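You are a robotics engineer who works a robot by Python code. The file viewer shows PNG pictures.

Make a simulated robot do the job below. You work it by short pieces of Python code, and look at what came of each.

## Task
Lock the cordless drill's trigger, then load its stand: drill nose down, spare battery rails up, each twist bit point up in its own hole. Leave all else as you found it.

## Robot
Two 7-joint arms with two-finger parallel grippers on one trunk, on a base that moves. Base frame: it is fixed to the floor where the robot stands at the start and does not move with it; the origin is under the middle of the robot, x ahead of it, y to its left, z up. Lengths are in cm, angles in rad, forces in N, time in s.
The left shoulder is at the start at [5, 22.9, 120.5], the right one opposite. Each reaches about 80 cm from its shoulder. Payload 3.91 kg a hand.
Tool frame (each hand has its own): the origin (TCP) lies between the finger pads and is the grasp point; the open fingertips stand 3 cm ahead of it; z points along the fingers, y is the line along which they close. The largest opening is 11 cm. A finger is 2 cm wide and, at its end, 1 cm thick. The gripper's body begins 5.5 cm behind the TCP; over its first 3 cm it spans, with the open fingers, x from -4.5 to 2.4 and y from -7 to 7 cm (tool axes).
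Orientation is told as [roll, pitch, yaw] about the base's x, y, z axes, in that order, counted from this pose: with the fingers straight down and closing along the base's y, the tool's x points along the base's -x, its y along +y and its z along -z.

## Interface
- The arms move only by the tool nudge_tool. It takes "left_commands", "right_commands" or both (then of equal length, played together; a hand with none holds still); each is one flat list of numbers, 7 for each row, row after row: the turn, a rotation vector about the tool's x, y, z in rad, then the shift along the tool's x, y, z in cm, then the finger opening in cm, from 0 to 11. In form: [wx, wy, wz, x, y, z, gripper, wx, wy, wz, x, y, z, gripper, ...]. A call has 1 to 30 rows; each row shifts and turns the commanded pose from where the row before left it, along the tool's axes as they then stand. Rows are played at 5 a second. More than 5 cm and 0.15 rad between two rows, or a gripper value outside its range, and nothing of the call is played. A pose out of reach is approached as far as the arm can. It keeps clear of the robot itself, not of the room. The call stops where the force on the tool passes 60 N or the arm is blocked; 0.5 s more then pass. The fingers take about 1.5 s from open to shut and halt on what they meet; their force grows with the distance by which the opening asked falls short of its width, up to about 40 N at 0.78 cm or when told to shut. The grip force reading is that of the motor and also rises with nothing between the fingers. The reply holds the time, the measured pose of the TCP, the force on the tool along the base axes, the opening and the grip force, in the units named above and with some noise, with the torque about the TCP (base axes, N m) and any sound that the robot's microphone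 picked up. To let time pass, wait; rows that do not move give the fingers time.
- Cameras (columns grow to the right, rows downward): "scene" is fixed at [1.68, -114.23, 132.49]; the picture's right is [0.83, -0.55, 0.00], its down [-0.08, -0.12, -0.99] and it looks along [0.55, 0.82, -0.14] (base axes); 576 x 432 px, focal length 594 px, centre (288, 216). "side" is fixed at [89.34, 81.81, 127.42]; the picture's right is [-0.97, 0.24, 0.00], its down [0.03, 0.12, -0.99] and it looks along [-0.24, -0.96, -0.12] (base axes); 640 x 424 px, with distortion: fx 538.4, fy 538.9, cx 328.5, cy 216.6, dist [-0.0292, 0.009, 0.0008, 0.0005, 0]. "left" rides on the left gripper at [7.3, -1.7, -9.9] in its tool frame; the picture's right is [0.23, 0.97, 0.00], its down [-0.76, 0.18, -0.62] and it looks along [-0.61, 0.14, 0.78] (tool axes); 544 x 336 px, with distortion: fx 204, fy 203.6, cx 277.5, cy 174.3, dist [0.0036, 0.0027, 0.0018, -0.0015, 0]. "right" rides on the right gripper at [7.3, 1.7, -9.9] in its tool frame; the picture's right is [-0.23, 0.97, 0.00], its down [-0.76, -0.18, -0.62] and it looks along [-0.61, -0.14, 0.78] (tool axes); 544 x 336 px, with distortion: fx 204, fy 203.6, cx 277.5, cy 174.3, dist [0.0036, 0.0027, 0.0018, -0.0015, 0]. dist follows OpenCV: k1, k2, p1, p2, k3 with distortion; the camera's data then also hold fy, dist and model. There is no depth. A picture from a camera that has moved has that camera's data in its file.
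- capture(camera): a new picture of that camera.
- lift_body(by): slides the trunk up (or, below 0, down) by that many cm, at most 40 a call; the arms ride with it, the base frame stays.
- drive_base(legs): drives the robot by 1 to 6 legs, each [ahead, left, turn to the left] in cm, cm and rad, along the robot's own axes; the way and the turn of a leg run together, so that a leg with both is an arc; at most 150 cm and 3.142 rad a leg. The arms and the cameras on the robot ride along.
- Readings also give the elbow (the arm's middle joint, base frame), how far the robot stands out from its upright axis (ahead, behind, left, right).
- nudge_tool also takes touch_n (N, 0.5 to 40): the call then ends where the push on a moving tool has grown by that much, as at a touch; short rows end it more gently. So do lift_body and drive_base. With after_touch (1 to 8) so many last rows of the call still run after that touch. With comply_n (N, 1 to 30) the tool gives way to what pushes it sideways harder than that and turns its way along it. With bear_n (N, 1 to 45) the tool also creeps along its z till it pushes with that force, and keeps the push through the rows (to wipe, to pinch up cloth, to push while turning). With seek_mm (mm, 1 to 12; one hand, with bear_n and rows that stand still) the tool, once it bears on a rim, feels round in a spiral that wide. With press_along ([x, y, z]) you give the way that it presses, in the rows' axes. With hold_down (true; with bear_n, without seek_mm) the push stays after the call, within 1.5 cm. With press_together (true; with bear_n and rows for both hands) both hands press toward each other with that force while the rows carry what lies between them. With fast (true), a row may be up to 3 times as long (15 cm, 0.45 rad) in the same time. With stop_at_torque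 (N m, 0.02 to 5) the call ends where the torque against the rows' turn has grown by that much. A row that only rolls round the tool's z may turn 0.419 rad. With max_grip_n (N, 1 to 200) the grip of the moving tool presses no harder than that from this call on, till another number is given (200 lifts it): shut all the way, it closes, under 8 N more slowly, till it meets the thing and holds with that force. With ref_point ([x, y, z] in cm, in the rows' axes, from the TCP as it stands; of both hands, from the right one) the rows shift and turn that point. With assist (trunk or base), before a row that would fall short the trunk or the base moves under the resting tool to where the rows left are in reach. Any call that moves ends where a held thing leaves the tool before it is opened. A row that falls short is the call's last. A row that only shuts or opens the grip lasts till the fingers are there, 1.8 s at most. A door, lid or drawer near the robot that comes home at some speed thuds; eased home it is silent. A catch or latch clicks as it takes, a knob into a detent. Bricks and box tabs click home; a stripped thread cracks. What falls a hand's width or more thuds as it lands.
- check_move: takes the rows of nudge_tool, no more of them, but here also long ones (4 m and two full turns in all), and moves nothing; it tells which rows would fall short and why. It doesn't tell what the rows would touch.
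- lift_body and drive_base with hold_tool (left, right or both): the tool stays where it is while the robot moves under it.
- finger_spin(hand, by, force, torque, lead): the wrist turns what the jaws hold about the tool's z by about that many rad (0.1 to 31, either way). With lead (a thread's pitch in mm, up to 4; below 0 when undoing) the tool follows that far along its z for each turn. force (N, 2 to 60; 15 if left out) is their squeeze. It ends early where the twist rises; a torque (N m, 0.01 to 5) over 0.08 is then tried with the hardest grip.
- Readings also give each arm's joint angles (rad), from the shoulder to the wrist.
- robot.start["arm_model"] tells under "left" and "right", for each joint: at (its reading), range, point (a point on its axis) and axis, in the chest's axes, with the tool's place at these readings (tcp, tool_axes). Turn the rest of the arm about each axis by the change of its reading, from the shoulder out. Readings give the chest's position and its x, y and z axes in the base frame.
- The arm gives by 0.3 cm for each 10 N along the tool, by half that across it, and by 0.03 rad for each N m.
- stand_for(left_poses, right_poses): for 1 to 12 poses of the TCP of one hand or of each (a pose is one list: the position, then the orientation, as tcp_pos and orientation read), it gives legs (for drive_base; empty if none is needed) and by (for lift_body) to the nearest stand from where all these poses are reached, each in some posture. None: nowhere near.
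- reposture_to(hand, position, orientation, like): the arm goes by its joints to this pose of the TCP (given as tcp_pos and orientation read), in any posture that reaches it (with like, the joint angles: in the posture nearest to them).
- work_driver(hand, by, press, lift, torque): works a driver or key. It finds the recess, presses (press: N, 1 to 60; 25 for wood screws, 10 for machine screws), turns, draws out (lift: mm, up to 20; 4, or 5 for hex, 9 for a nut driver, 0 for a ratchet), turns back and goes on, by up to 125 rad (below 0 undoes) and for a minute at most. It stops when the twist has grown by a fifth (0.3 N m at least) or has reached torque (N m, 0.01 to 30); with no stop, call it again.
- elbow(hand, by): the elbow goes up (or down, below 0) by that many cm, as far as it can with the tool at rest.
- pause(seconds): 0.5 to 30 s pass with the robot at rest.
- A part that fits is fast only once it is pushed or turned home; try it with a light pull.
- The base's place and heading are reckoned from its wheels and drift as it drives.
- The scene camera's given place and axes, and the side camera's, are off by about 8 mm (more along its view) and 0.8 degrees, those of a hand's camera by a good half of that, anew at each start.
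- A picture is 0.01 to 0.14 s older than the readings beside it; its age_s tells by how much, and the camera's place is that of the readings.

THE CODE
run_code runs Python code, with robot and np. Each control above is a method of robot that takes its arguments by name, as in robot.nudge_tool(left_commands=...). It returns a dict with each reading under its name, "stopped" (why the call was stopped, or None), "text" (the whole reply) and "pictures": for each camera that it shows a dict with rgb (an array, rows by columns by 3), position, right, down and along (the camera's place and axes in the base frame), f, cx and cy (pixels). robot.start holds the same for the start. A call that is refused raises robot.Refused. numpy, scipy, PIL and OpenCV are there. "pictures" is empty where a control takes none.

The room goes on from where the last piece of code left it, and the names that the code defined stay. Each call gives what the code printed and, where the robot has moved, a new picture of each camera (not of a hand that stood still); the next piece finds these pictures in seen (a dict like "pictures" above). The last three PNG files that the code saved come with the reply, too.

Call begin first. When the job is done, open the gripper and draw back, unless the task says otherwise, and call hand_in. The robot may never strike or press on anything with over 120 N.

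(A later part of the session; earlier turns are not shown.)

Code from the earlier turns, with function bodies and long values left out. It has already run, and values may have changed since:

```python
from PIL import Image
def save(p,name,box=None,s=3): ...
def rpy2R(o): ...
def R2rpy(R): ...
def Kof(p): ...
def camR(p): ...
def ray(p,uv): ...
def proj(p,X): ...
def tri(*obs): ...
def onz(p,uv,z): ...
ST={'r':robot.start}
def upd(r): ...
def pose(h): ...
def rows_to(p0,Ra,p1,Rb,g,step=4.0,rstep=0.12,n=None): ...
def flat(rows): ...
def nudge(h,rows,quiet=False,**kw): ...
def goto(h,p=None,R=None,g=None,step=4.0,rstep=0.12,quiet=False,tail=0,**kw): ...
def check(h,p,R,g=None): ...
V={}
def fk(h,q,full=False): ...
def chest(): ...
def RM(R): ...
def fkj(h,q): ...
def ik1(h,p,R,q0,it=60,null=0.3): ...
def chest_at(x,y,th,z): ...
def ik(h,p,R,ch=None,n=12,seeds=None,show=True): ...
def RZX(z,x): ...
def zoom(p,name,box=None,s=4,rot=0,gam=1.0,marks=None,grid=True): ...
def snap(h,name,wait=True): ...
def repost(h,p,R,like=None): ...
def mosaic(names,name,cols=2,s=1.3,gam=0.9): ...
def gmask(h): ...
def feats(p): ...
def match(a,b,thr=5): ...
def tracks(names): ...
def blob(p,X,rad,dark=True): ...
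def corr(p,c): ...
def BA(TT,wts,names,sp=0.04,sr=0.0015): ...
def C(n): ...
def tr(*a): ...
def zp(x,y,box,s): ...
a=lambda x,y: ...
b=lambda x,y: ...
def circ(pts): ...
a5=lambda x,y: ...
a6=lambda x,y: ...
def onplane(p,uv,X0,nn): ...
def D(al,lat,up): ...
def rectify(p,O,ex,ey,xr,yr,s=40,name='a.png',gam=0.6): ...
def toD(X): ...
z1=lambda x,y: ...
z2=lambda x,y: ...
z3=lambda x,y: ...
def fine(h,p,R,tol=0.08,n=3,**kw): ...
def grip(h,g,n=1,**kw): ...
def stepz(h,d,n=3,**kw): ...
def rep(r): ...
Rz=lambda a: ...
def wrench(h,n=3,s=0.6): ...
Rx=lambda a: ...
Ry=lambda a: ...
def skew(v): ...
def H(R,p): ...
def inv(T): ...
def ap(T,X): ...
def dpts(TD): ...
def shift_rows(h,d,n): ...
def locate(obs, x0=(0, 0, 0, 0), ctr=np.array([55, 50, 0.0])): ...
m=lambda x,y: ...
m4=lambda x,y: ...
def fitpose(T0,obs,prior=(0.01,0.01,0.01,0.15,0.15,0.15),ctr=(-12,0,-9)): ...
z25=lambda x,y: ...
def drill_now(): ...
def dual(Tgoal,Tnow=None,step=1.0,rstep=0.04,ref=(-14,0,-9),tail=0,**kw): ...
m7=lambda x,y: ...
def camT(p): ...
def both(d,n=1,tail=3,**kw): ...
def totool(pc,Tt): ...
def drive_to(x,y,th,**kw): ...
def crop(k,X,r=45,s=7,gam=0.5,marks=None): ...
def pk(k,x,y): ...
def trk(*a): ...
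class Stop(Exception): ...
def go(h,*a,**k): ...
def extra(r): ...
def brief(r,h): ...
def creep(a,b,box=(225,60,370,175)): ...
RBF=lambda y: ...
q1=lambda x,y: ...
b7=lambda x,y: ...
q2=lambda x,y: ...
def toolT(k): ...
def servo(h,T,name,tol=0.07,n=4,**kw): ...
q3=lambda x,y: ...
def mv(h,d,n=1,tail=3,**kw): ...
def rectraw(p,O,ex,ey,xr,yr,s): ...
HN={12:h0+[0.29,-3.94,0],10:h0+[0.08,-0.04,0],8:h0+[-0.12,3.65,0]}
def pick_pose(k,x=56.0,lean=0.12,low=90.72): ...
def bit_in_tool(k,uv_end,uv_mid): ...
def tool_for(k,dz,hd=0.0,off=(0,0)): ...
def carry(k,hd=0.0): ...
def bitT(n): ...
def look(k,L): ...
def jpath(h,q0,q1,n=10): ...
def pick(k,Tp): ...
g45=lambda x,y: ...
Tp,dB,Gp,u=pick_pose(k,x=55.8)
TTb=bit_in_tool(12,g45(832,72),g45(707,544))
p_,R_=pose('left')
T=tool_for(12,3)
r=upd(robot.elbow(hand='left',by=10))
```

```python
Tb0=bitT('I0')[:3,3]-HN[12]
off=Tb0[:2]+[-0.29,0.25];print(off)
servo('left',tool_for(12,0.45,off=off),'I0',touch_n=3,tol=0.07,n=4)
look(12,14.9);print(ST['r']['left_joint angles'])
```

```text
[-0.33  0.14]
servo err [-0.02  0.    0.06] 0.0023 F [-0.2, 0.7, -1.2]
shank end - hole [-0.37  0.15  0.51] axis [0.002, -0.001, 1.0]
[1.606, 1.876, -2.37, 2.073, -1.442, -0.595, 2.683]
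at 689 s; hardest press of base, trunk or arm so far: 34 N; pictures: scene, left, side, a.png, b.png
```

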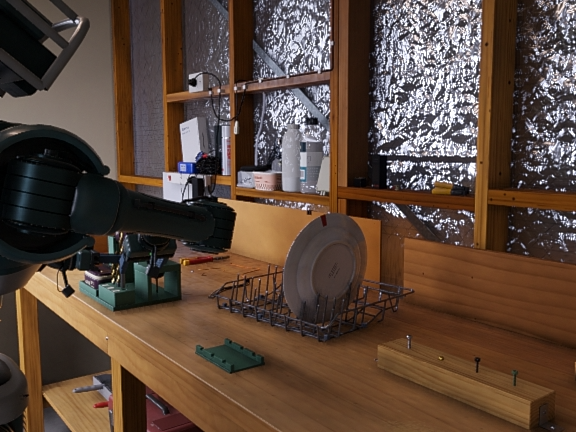

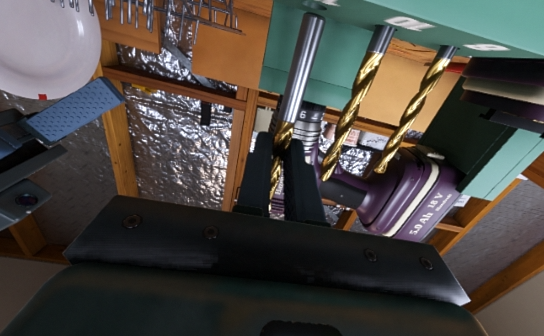

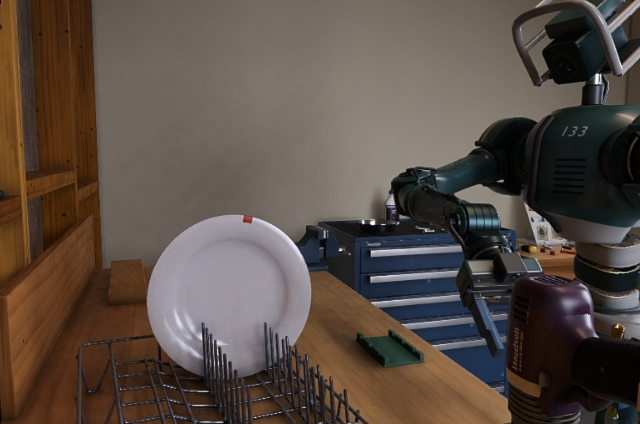

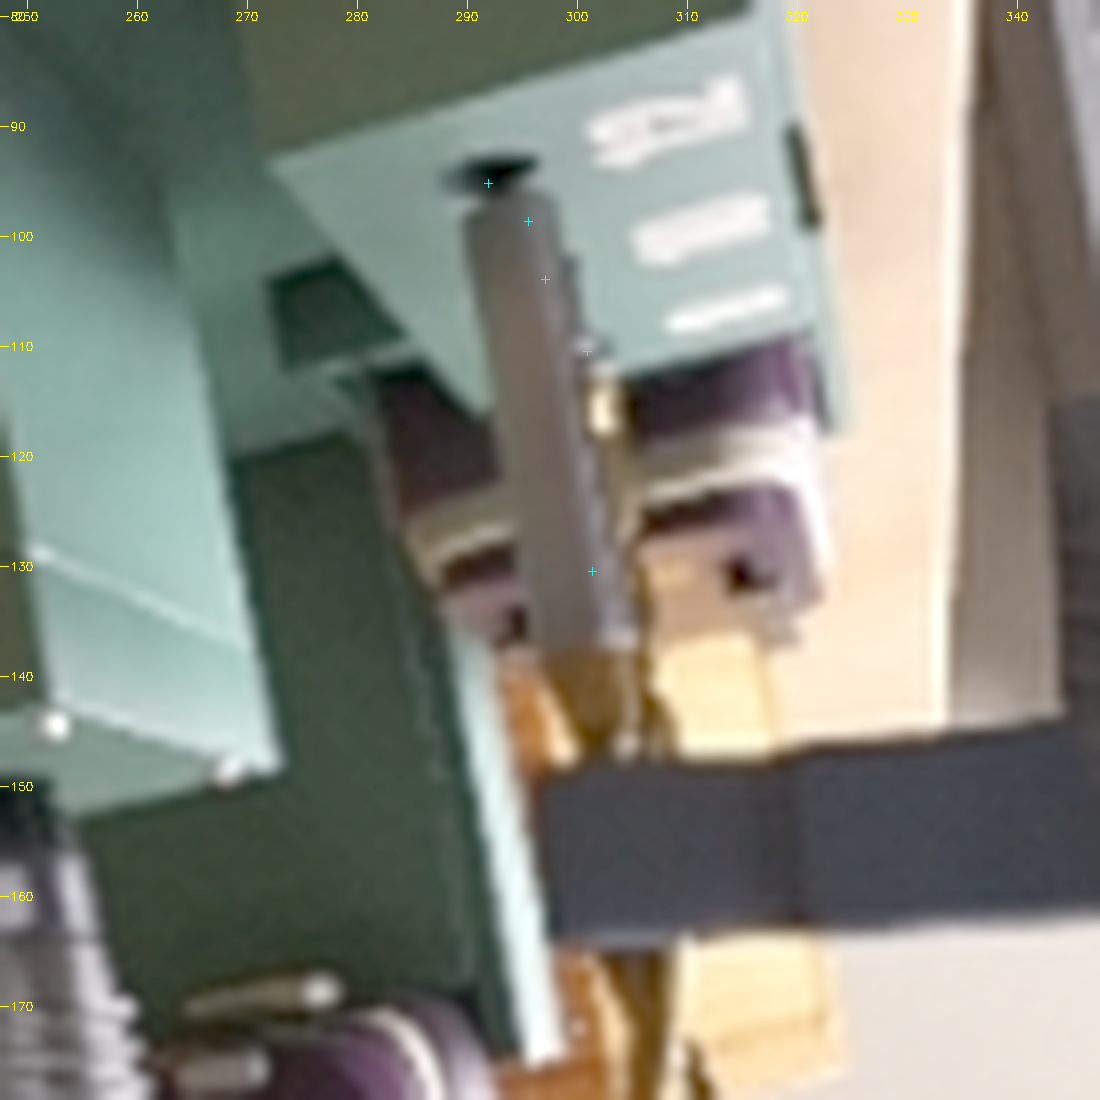

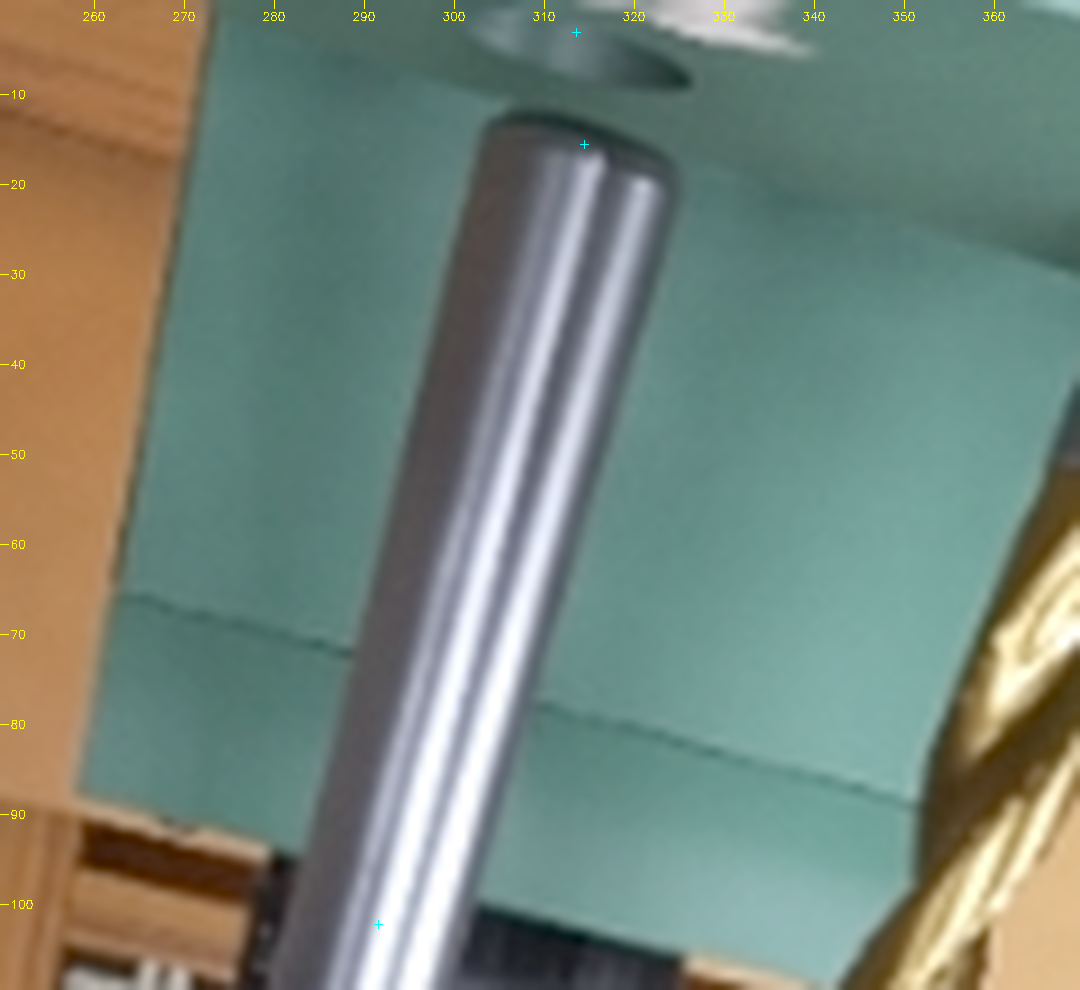

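```python
off=np.array([-0.19,0.0])
servo('left',tool_for(12,0.45,off=off),'I0',touch_n=3,tol=0.06,n=4)
look(12,14.9)
```

```text
servo err [0.01 0.05 0.01] 0.0064 F [-0.2, 0.9, -1.1]
shank end - hole [-0.16  0.02  0.46] axis [-0.002, 0.003, 1.0]
at 697 s; hardest press of base, trunk or arm so far: 34 N; pictures: scene, side, a.png, b.png
```

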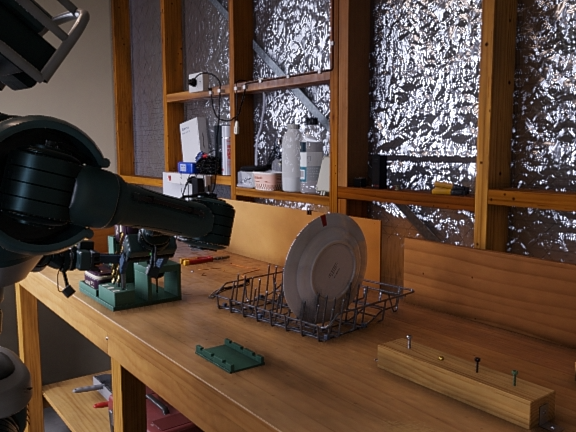

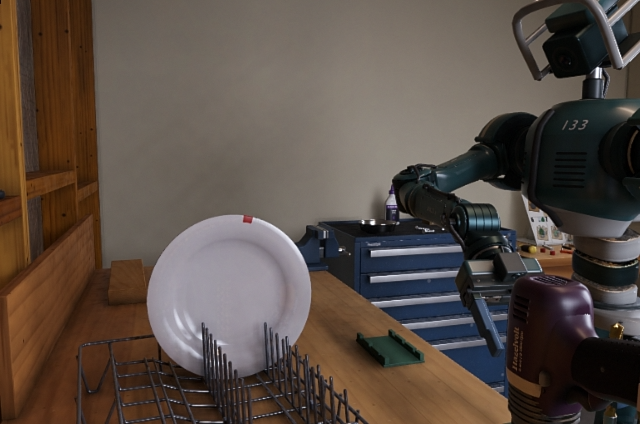

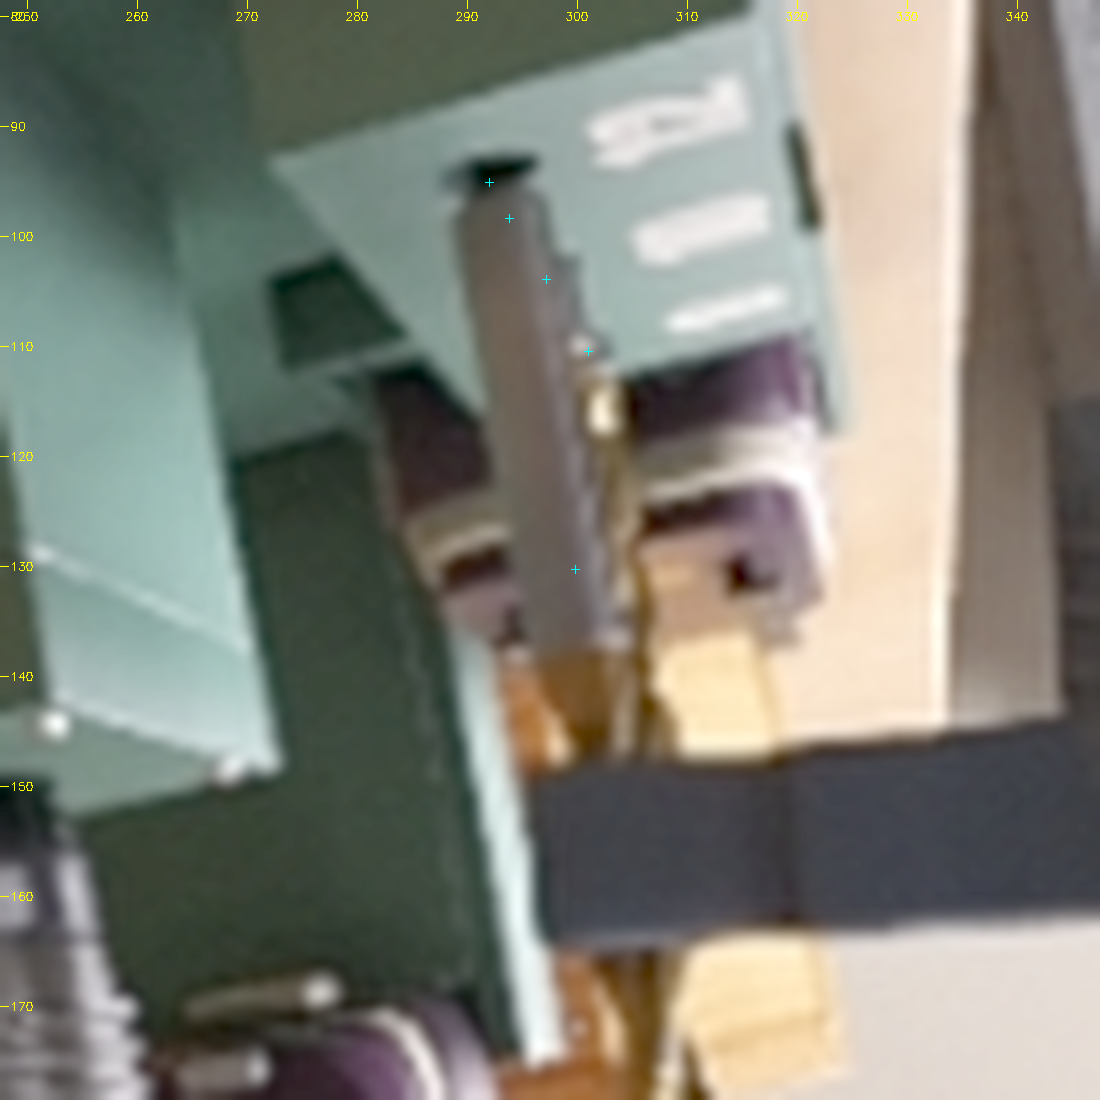

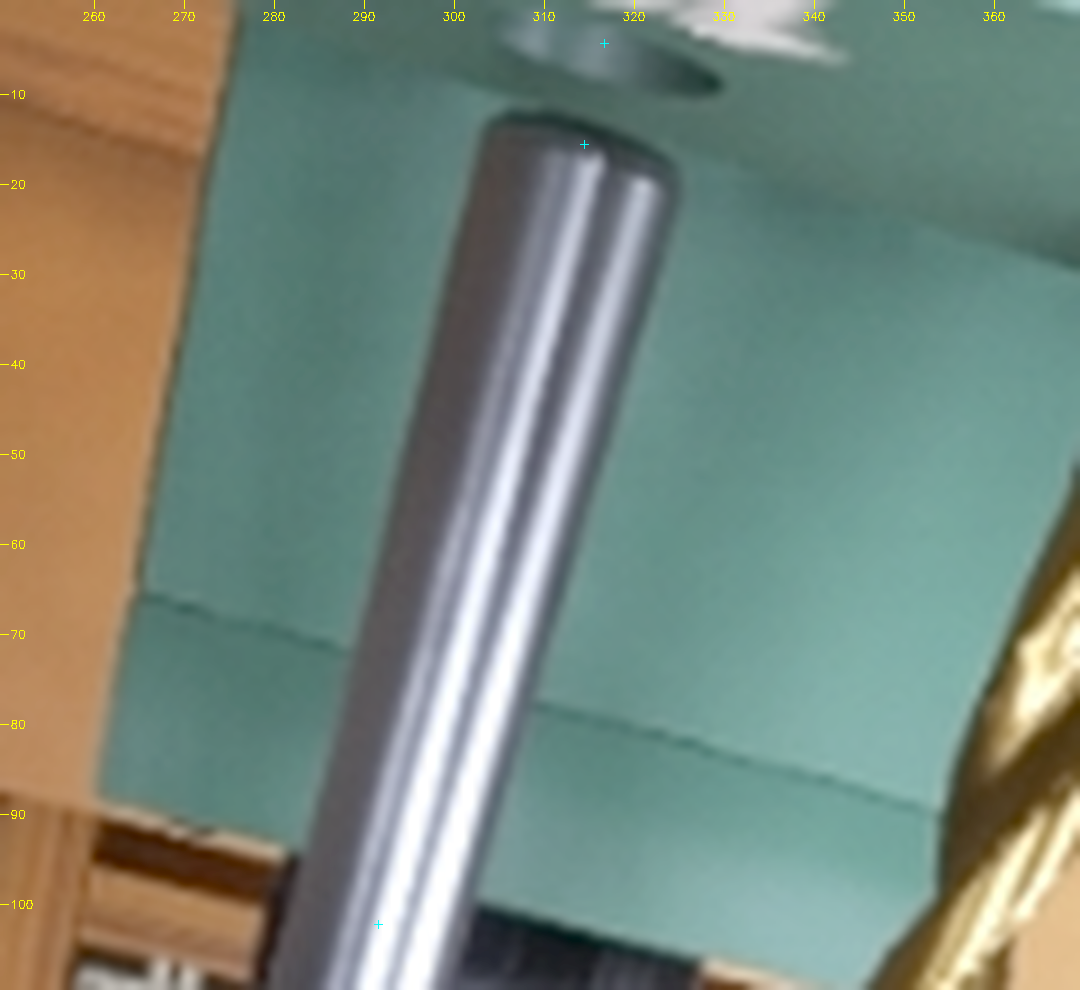

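```python
r=mv('left',[0.02,0,-1.3],n=7,tail=3,touch_n=3.5)
snap('left','I0');print(bitT('I0')[:3,3]-HN[12])
if not r['stopped']:
    r=mv('left',[0,0,-2.1],n=9,tail=3,touch_n=5)
    snap('left','I0');print(bitT('I0')[:3,3]-HN[12])
if not r['stopped']:
    r=mv('left',[0,0,-1.0],n=8,tail=3,touch_n=3)
    snap('left','I0')
look(12,14.9)
```

```text
left t 698.7 pos [48.18, 37.54, 102.29] ori [0.026, -1.451, -0.027] F [-0.4, -0.1, -1.8] T [-0.01, 0.02, -0.01] w 1.06 gf 39.5 stop None []
[-0.2  -0.02 -0.87]
left t 701.9 pos [48.08, 37.42, 100.1] ori [0.035, -1.451, -0.034] F [0.9, -0.1, -1.3] T [0.04, -0.05, 0.01] w 1.06 gf 39.9 stop None []
[-0.28  0.09 -2.96]
left t 705.0 pos [48.11, 37.52, 99.48] ori [0.035, -1.454, -0.039] F [-0.6, 0.4, 0.3] T [0.03, 0.03, 0.03] w 1.06 gf 40.0 stop stopped in row 8 (left hand): the force on the tool changed by as much as was asked; the commanded pose now lies on the row's line, as far along as the tool got ["stopped in row 8 (left hand): the force on the tool changed by as much as was asked; the commanded pose now lies on the row's line, as far along as the tool got"]
shank end - hole [-0.09  0.04 -3.47] axis [-0.003, 0.002, 1.0]
at 706 s; hardest press of base, trunk or arm so far: 34 N; pictures: scene, left, side, a.png, b.png
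```

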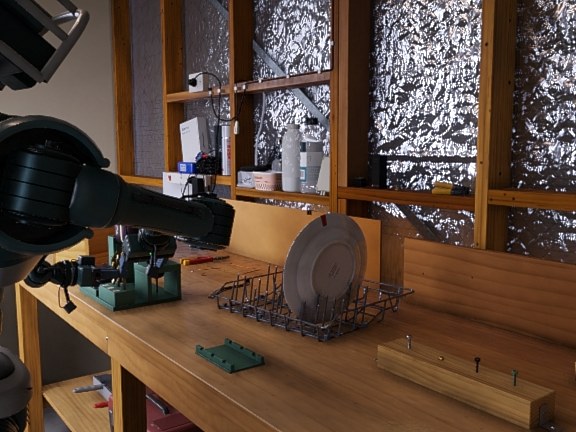

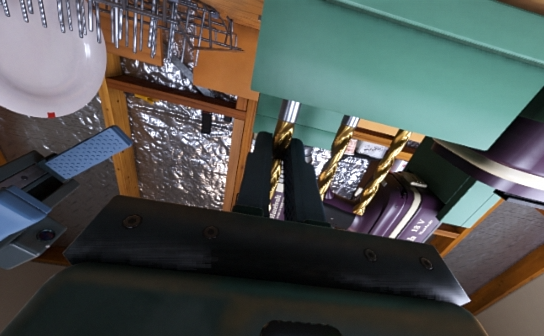

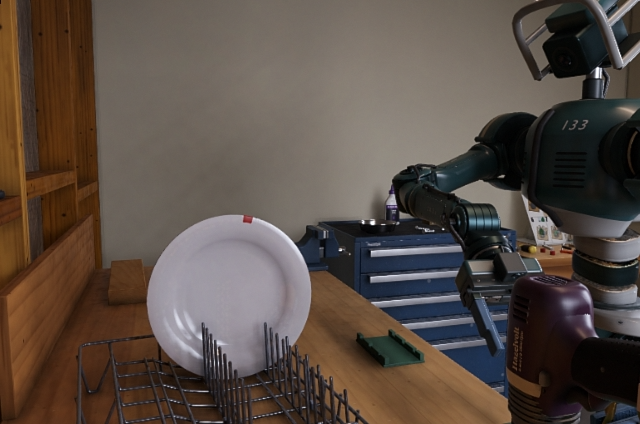

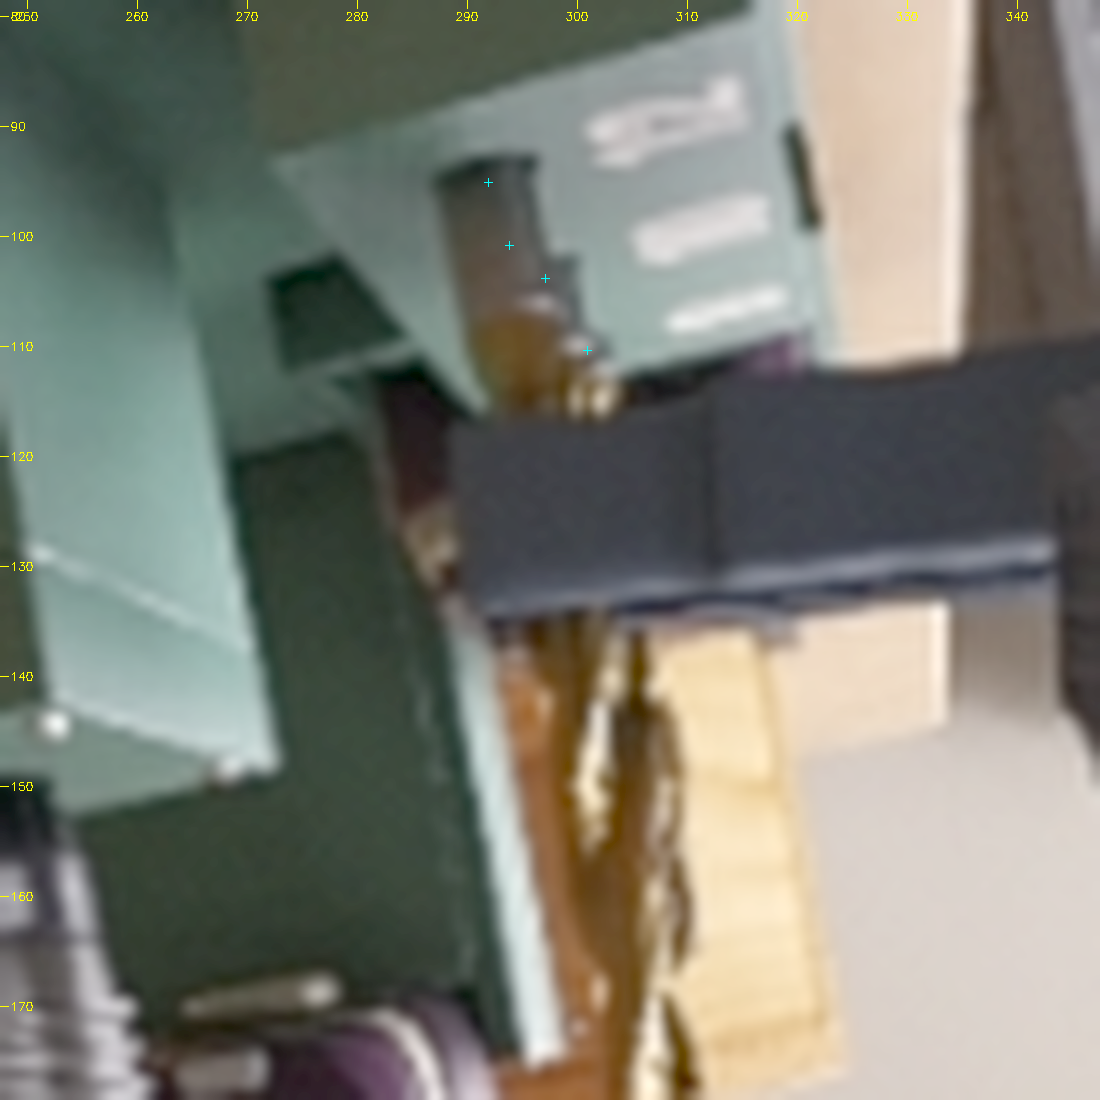

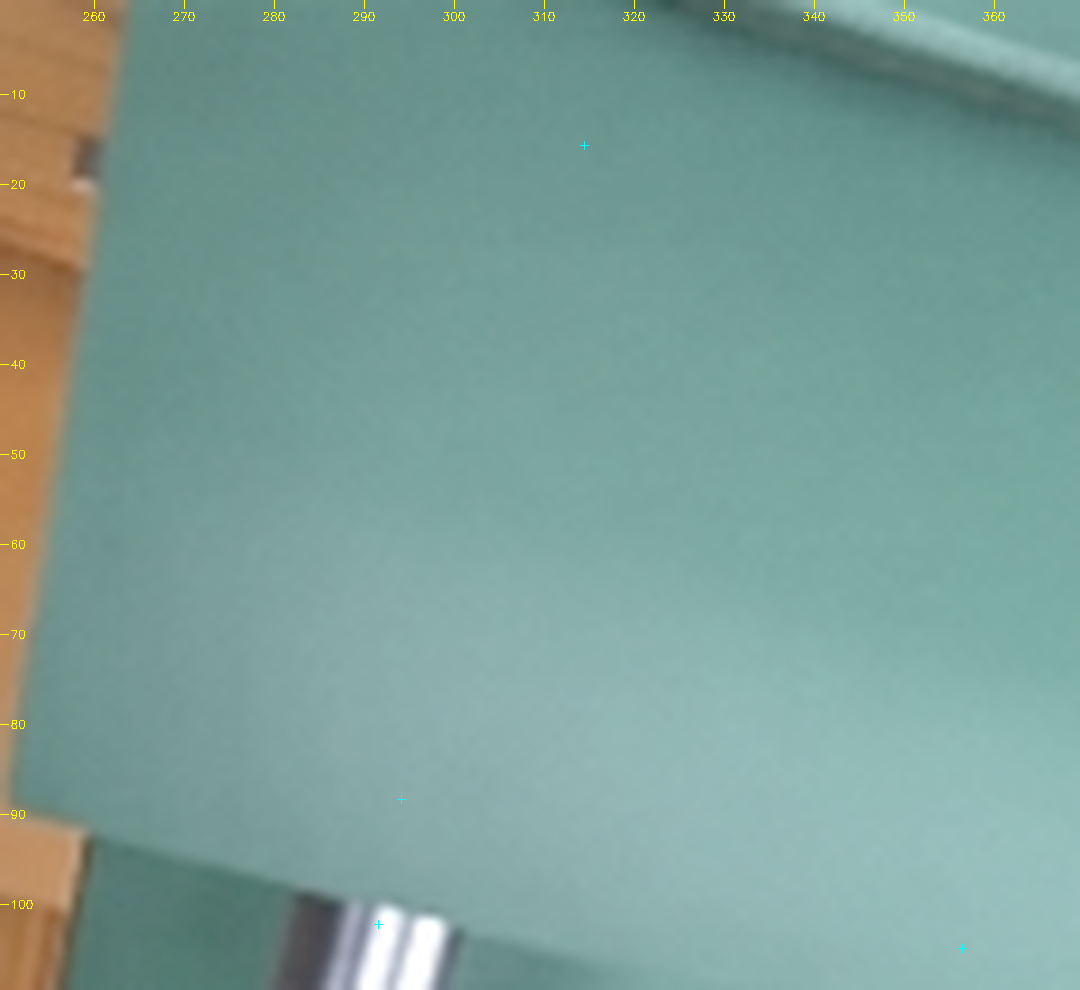

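```python
grip('left',1.6);r=grip('left',2.5,n=2)
r=mv('left',[-3.2,0,0.3],n=5,tail=1,touch_n=4);assert not r['stopped']
go('left',pose('left')[0]+[-2.5,2,5],step=1.5,quiet=True)
snap('left','F0')
go('left',[41,46,108],[0,-1.2,-0.1],step=2,quiet=True)
snap('left','F1');snap('right','J2');print(ST['r']['left_joint angles'])
def flip(n,s=2,gam=0.75):
    im=Image.fromarray(((V[n]['rgb']/255.)**gam*255).astype(np.uint8)).rotate(180);return np.array(im.resize((im.width*s,im.height*s),Image.BICUBIC))
Image.fromarray(flip('F0')).save('a.png');Image.fromarray(flip('F1')).save('b.png');Image.fromarray(flip('J2')).save('c.png')
```

```text
left t 706.7 pos [48.11, 37.49, 99.48] ori [0.034, -1.452, -0.024] F [0.3, 0.6, -0.9] T [0.03, -0.02, 0.01] w 1.56 gf 0.1 stop None []
left t 707.6 pos [48.11, 37.49, 99.48] ori [0.035, -1.454, -0.026] F [-0.8, 0.6, -0.3] T [0.02, -0.01, -0.01] w 2.49 gf 0.0 stop None []
left t 709.4 pos [44.88, 37.58, 99.78] ori [0.032, -1.45, -0.023] F [-0.1, 0.0, 0.2] T [0.04, 0.02, 0.01] w 2.49 gf 0.1 stop None []
left t 712.6 pos [42.17, 40.83, 105.4] ori [0.059, -1.401, -0.073] F [0.1, -0.1, 0.1] T [0.02, 0.02, 0.01] w 2.49 gf 0.0 stop None ['left hand out of reach, approached as far as the arm can: row 1 (row 1: joint 7 at its end (1 is at the shoulder); short by 0.5 cm and 0.017 rad)']
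Traceback (most recent call last):
  File "code123", line 6, in <module>
    go('left',[41,46,108],[0,-1.2,-0.1],step=2,quiet=True)
    ~~^^^^^^^^^^^^^^^^^^^^^^^^^^^^^^^^^^^^^^^^^^^^^^^^^^^^
  File "code67", line 6, in go
    brief(r,h);raise Stop(r['stopped'] or 'short')
               ^^^^^^^^^^^^^^^^^^^^^^^^^^^^^^^^^^^
Stop: short
at 713 s; hardest press of base, trunk or arm so far: 34 N; pictures: scene, left, side
```

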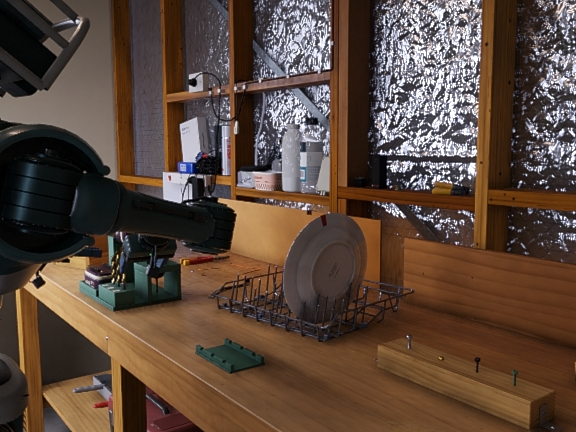

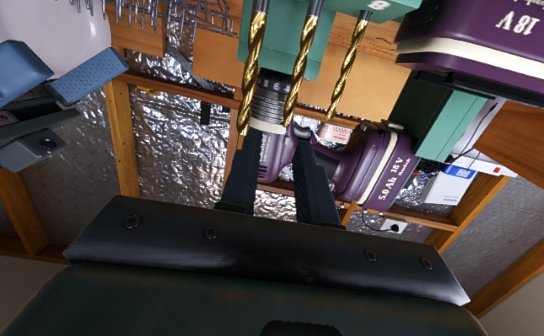

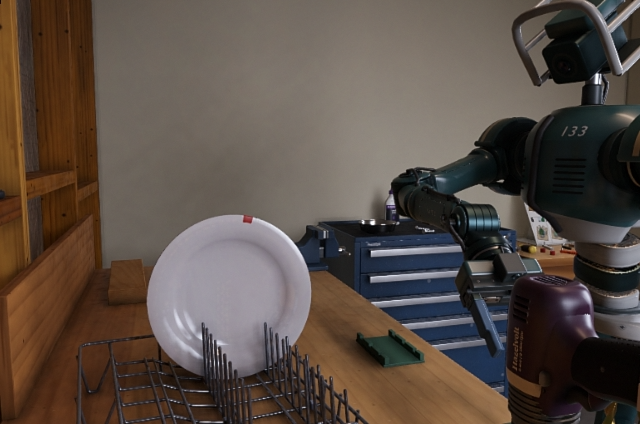

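```python
snap('left','F1');snap('right','J2');snap('side','S9')
def flip(n,s=2,gam=0.75):
    im=Image.fromarray(((V[n]['rgb']/255.)**gam*255).astype(np.uint8)).rotate(180);return np.array(im.resize((im.width*s,im.height*s),Image.BICUBIC))
Image.fromarray(flip('F1')).save('a.png');zoom(V['S9'],'b.png',(490,260,640,424),6,gam=0.6);Image.fromarray(flip('J2')).save('c.png')
go('right',[51,15,107],[0,-0.9,1.5],step=2,quiet=True)
go('right',[53,0,108],[0,-0.85,1.2],step=3,quiet=True)
go('right',[52,-32,114],[0,-0.7,0.6],step=3,quiet=True)
print(ST['r']['left_joint angles'],chest()[0])
for cam,ori in [([60,47,134],[0,0.1,0.0]),([60,47,134],[0,0.1,0.6]),([60,47,134],[0,0.1,-0.6]),([60,48,133],[0,0.0,0.3])]:
    R=rpy2R(ori);p=np.array(cam)-R@[7.3,-1.7,-9.9];print(p,ori);ik('left',p,R,n=8)
```

```text
[0.967, 2.004, -1.895, 2.105, -1.656, -0.714, 3.005] [ 11.62  -9.89 125.98]
[ 66.28  48.7  123.42] [0, 0.1, 0.0]
  none
[ 64.22  51.95 123.42] [0, 0.1, 0.6]
  none
[ 66.14  44.86 123.42] [0, 0.1, -0.6]
  none
[ 66.47  51.78 123.1 ] [0, 0.0, 0.3]
  none
at 720 s; hardest press of base, trunk or arm so far: 34 N; pictures: scene, right, side, a.png, b.png, c.png
```

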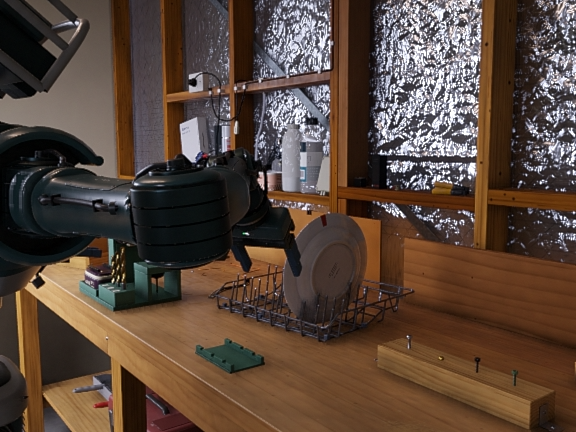

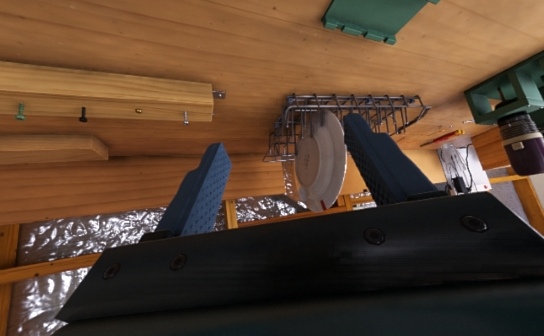

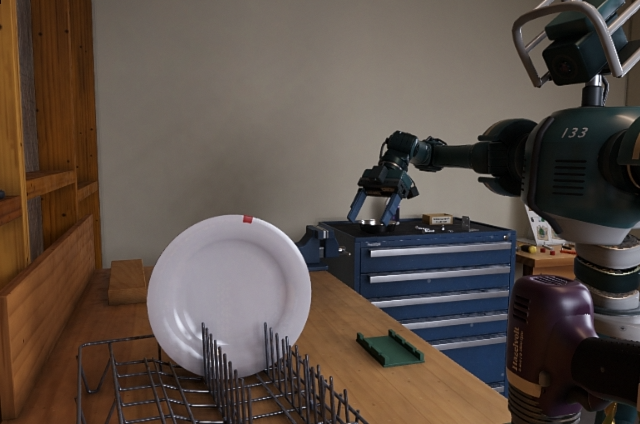

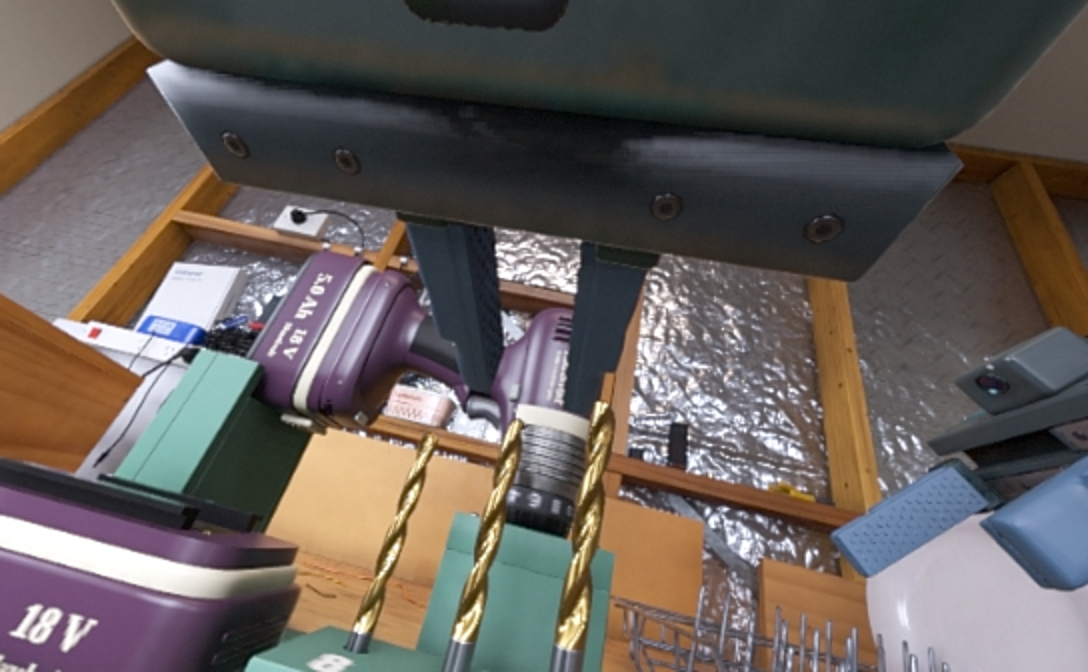

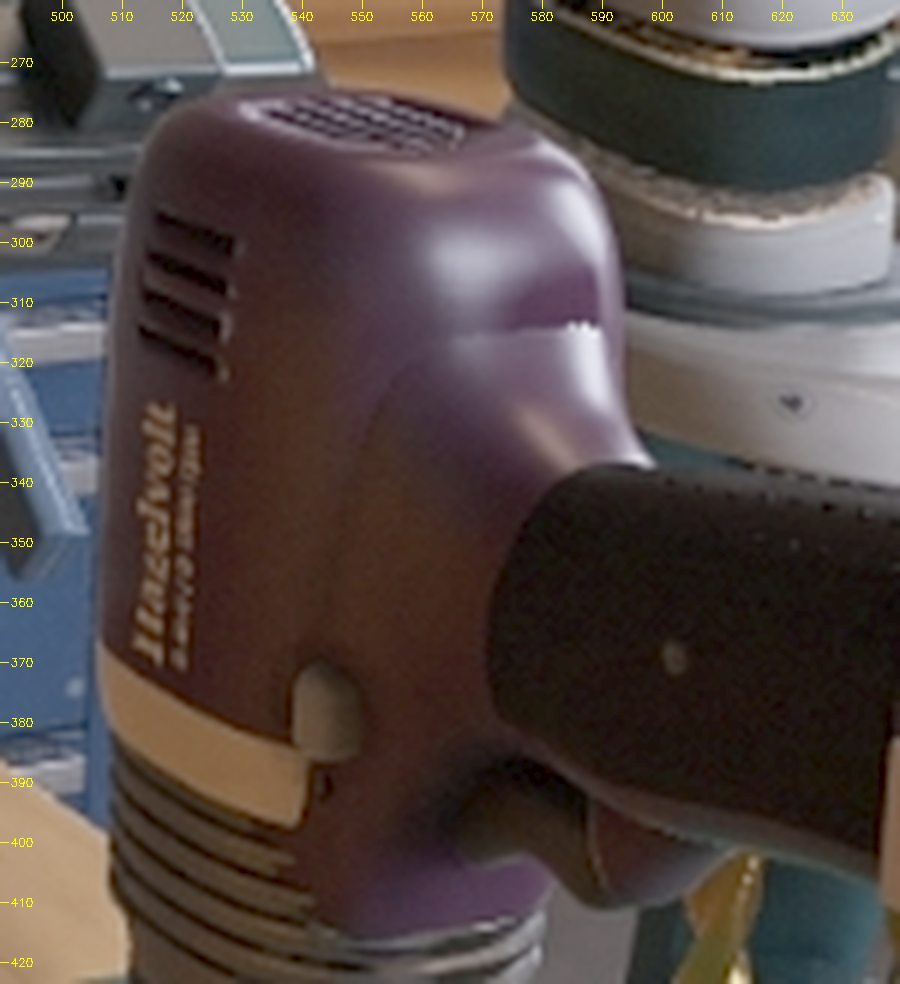

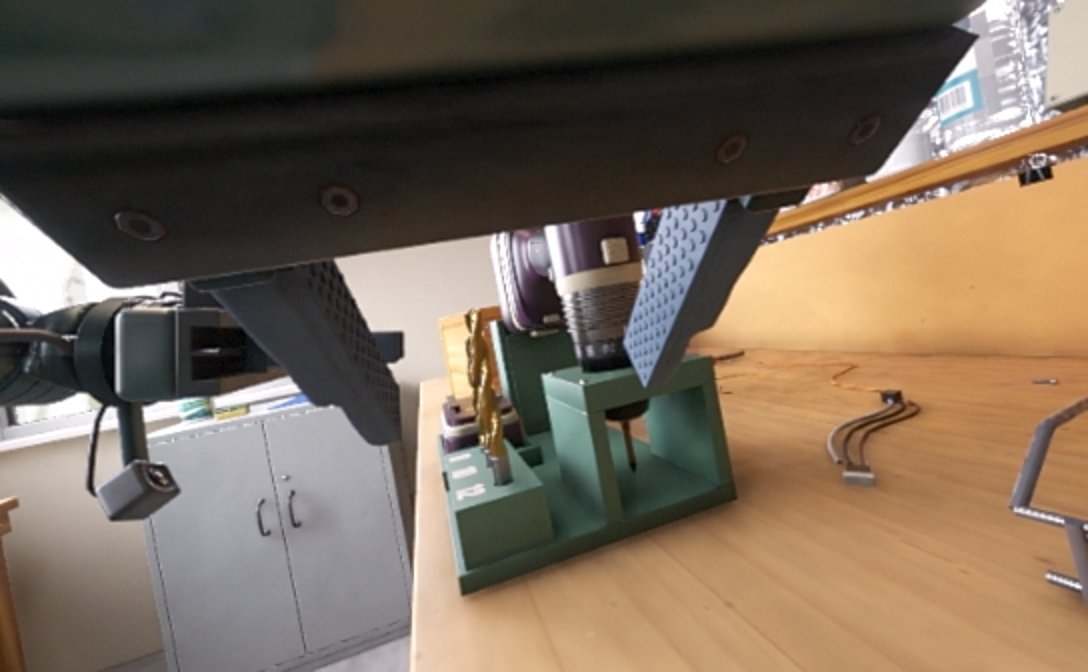

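```python
c_,C_=chest();q0=np.array(ST['r']['left_joint angles'])
check('left',pose('left')[0]+[0,0,8],pose('left')[1]);
check('left',pose('left')[0]+[-2,0,6],[0,-1.55,0]);
check('left',pose('left')[0]+[-2,6,6],[0,-1.55,0.2]);
for tgt,ori in [([42,45,122],[0,-0.8,0]),([60,46,125],[0,-0.15,0])]:
    out=ik('left',tgt,ori,n=14)
    for o in out[:3]:
        if tgt[0]<50: print(o[0]);jpath('left',q0,o[0],n=8)
```

```text
left hand would fall short: row 1 (row 1: joint 7 at its end (1 is at the shoulder); short by 6.3 cm and 0.0 rad; another posture of the arm reaches the last pose; with assist the robot looks for a place from which the rows are in reach)
left hand would fall short: row 1 (row 1: joint 7 at its end (1 is at the shoulder); short by 4.3 cm and 0.087 rad; another posture of the arm reaches the last pose; with assist the robot looks for a place from which the rows are in reach)
every row is in reach
  q [2.39 0.09 1.71 2.03 1.6  1.46 0.98] m 0.48 elbow [ 36.  19. 148.] wrist [ 28.  45. 135.]
  q [ 2.34  0.09  1.68  2.03 -1.51 -1.52 -2.16] m 0.48 elbow [ 37.  19. 147.] wrist [ 28.  45. 135.]
  q [ 1.56  2.11 -1.25  2.03  1.8  -1.05 -0.11] m 0.45 elbow [ -0.  40. 127.] wrist [ 28.  45. 135.]
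  q [-0.49  1.04  1.29  2.03  1.46 -1.6  -0.08] m 0.41 elbow [  8.  41. 113.] wrist [ 28.  45. 135.]
  q [ 0.49  2.51 -0.96  2.03 -0.13  0.46  2.14] m 0.05 elbow [  4.  32. 148.] wrist [ 28.  45. 135.]
[2.39 0.09 1.71 2.03 1.6  1.46 0.98]
0.0 tcp [ 42.  41. 105.] tip [ 45.  41. 105.] cam [ 31.  39. 100.] wrist [ 23.  41. 108.] elbow [  5.  42. 132.]
0.1 tcp [ 57.  35. 121.] tip [ 60.  34. 122.] cam [ 48.  34. 113.] wrist [ 39.  37. 119.] elbow [ 11.  44. 128.]
0.2 tcp [ 59.  24. 143.] tip [ 61.  23. 144.] cam [ 53.  25. 132.] wrist [ 43.  31. 135.] elbow [ 17.  44. 126.]
0.4 tcp [ 43.  15. 162.] tip [ 44.  13. 164.] cam [ 43.  18. 150.] wrist [ 36.  27. 150.] elbow [ 24.  43. 127.]
0.5 tcp [ 16.  15. 168.] tip [ 15.  12. 169.] cam [ 24.  17. 158.] wrist [ 23.  28. 156.] elbow [ 30.  41. 130.]
0.6 tcp [ -5.  26. 155.] tip [ -8.  24. 156.] cam [  7.  23. 154.] wrist [ 12.  34. 154.] elbow [ 34.  37. 134.]
0.8 tcp [ -6.  42. 134.] tip [ -8.  42. 132.] cam [  1.  34. 141.] wrist [  9.  41. 146.] elbow [ 37.  32. 139.]
0.9 tcp [ 15.  51. 120.] tip [ 15.  52. 117.] cam [ 10.  43. 128.] wrist [ 16.  46. 139.] elbow [ 38.  26. 144.]
1.0 tcp [ 42.  45. 122.] tip [ 44.  45. 120.] cam [ 30.  43. 124.] wrist [ 28.  45. 135.] elbow [ 36.  19. 148.]
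[ 2.34  0.09  1.68  2.03 -1.51 -1.52 -2.16]
0.0 tcp [ 42.  41. 105.] tip [ 45.  41. 105.] cam [ 31.  39. 100.] wrist [ 23.  41. 108.] elbow [  5.  42. 132.]
0.1 tcp [ 54.  32. 128.] tip [ 57.  32. 130.] cam [ 50.  38. 118.] wrist [ 38.  37. 119.] elbow [ 11.  44. 128.]
0.2 tcp [ 48.  25. 152.] tip [ 49.  24. 155.] cam [ 51.  33. 143.] wrist [ 43.  31. 135.] elbow [ 17.  44. 126.]
0.4 tcp [ 28.  24. 166.] tip [ 27.  24. 168.] cam [ 34.  33. 159.] wrist [ 37.  27. 149.] elbow [ 24.  43. 127.]
0.5 tcp [  7.  32. 164.] tip [  5.  32. 165.] cam [ 17.  37. 158.] wrist [ 24.  28. 156.] elbow [ 30.  41. 129.]
0.6 tcp [ -2.  43. 150.] tip [ -5.  45. 149.] cam [  9.  41. 146.] wrist [ 13.  33. 154.] elbow [ 34.  37. 133.]
0.8 tcp [  4.  53. 134.] tip [  3.  55. 132.] cam [ 11.  43. 135.] wrist [ 10.  41. 147.] elbow [ 37.  32. 138.]
0.9 tcp [ 22.  55. 123.] tip [ 23.  56. 121.] cam [ 18.  44. 128.] wrist [ 16.  46. 139.] elbow [ 38.  26. 143.]
1.0 tcp [ 42.  45. 122.] tip [ 44.  45. 120.] cam [ 30.  43. 124.] wrist [ 28.  45. 135.] elbow [ 37.  19. 147.]
[ 1.56  2.11 -1.25  2.03  1.8  -1.05 -0.11]
0.0 tcp [ 42.  41. 105.] tip [ 45.  41. 105.] cam [ 31.  39. 100.] wrist [ 23.  41. 108.] elbow [  5.  42. 132.]
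0.1 tcp [ 44.  47. 110.] tip [ 47.  48. 110.] cam [ 35.  44. 103.] wrist [ 26.  42. 111.] elbow [  4.  42. 131.]
0.2 tcp [ 44.  53. 114.] tip [ 47.  54. 114.] cam [ 36.  47. 106.] wrist [ 28.  43. 114.] elbow [  3.  41. 131.]
0.4 tcp [ 43.  57. 115.] tip [ 45.  59. 115.] cam [ 35.  50. 109.] wrist [ 30.  43. 117.] elbow [  3.  41. 130.]
0.5 tcp [ 41.  59. 116.] tip [ 43.  61. 115.] cam [ 34.  50. 111.] wrist [ 31.  44. 121.] elbow [  2.  41. 130.]
0.6 tcp [ 40.  59. 116.] tip [ 42.  61. 114.] cam [ 33.  49. 114.] wrist [ 31.  44. 124.] elbow [  2.  41. 129.]
0.8 tcp [ 41.  56. 116.] tip [ 42.  57. 114.] cam [ 32.  47. 117.] wrist [ 31.  45. 128.] elbow [  1.  41. 128.]
0.9 tcp [ 41.  51. 118.] tip [ 43.  52. 116.] cam [ 31.  45. 120.] wrist [ 30.  45. 132.] elbow [  0.  40. 128.]
1.0 tcp [ 42.  45. 122.] tip [ 44.  45. 120.] cam [ 30.  43. 124.] wrist [ 28.  45. 135.] elbow [ -0.  40. 127.]
  q [-0.73  2.2   0.66  0.97  2.07 -1.54 -0.21] m 0.36 elbow [ 28.  38. 139.] wrist [ 57.  46. 144.]
  q [ 1.98  0.11  1.6   0.97 -1.82 -1.67 -1.13] m 0.33 elbow [ 43.  20. 138.] wrist [ 57.  46. 144.]
  q [ 2.01  1.06 -1.66  0.97  1.6  -1.79 -0.14] m 0.22 elbow [ 30.  40. 133.] wrist [ 57.  46. 144.]
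  q [-0.6   2.45  0.05  0.97 -0.53  1.35  2.75] m 0.12 elbow [ 30.  34. 145.] wrist [ 57.  46. 144.]
  q [ 2.03  1.06 -1.69  0.97 -1.53  1.78  3.  ] m 0.00 elbow [ 30.  40. 133.] wrist [ 57.  46. 144.]
at 720 s; hardest press of base, trunk or arm so far: 34 N; pictures: scene, side
```

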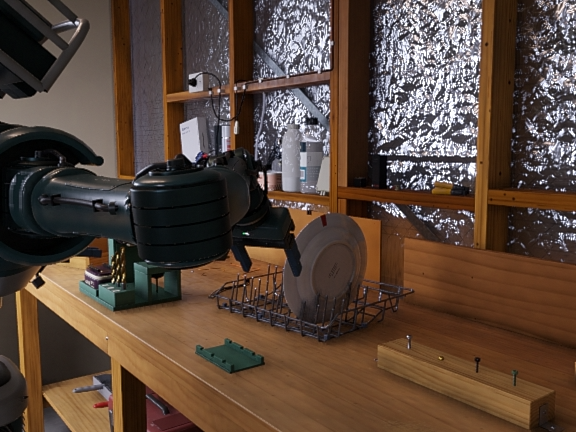

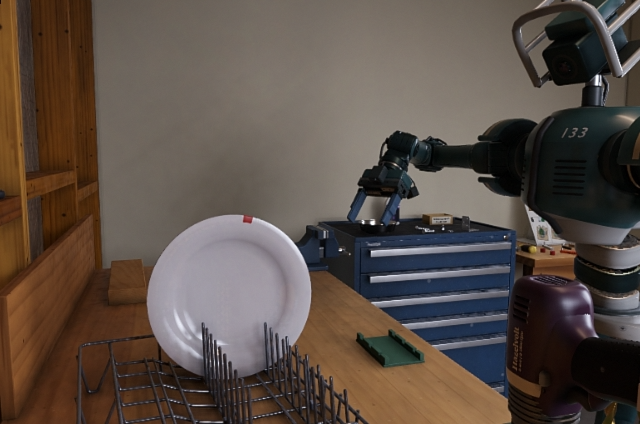

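```python
go('left',pose('left')[0]+[-2,6,6],[0,-1.55,0.2],step=2,quiet=True)
c_,C_=chest();q0=np.array(ST['r']['left_joint angles']);print(q0)
out=ik('left',[42,45,123],[0,-0.8,0],seeds=[np.array([1.56,2.11,-1.25,2.03,1.8,-1.05,-0.11])])
q1=out[0][0];jpath('left',q0,q1,n=8)
mx=max((c_+C_@(fkj('left',q0+(q1-q0)*s)[0]+3*fkj('left',q0+(q1-q0)*s)[1][:,2]))[0] for s in np.linspace(0,1,20))
print(mx)
if mx<47:
    r=repost('left',[42,45,123],[0,-0.8,0],like=list(q1))
    check('left',[58,46,125],[0,-0.2,0]);
```

```text
[ 1.07  2.15 -1.89  2.11 -1.54 -0.76  3.01]
  q [ 1.66  2.08 -1.27  2.02  1.77 -1.13 -0.09] m 0.48 elbow [  1.  41. 125.] wrist [ 28.  45. 136.]
0.0 tcp [ 40.  47. 111.] tip [ 43.  47. 111.] cam [ 31.  43. 104.] wrist [ 22.  43. 112.] elbow [  0.  40. 133.]
0.1 tcp [ 41.  52. 116.] tip [ 44.  54. 116.] cam [ 33.  47. 107.] wrist [ 24.  44. 114.] elbow [  0.  40. 132.]
0.2 tcp [ 40.  57. 118.] tip [ 42.  59. 119.] cam [ 34.  50. 110.] wrist [ 26.  44. 117.] elbow [  0.  40. 131.]
0.4 tcp [ 39.  60. 119.] tip [ 41.  63. 119.] cam [ 33.  52. 112.] wrist [ 28.  45. 120.] elbow [  0.  40. 130.]
0.5 tcp [ 38.  61. 119.] tip [ 39.  64. 118.] cam [ 33.  51. 113.] wrist [ 29.  45. 123.] elbow [  0.  40. 129.]
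0.6 tcp [ 38.  60. 118.] tip [ 39.  62. 117.] cam [ 32.  50. 115.] wrist [ 30.  45. 126.] elbow [  0.  40. 128.]
0.8 tcp [ 39.  57. 118.] tip [ 41.  58. 116.] cam [ 31.  47. 118.] wrist [ 30.  45. 129.] elbow [  0.  40. 127.]
0.9 tcp [ 41.  51. 119.] tip [ 43.  52. 117.] cam [ 30.  45. 121.] wrist [ 29.  45. 133.] elbow [  0.  40. 126.]
1.0 tcp [ 42.  45. 123.] tip [ 44.  45. 121.] cam [ 30.  43. 125.] wrist [ 28.  45. 136.] elbow [  1.  41. 125.]
44.150624284499074
left t 726.5 pos [41.98, 44.96, 123.12] ori [0.002, -0.796, -0.002] F [0.7, 0.4, 0.2] T [-0.02, -0.02, 0.03] w 2.49 gf 0.0 stop None []
   q [1.578, 2.096, -1.223, 2.026, 1.801, -1.096, -0.099]
every row is in reach
at 727 s; hardest press of base, trunk or arm so far: 34 N; pictures: scene, left, side
```

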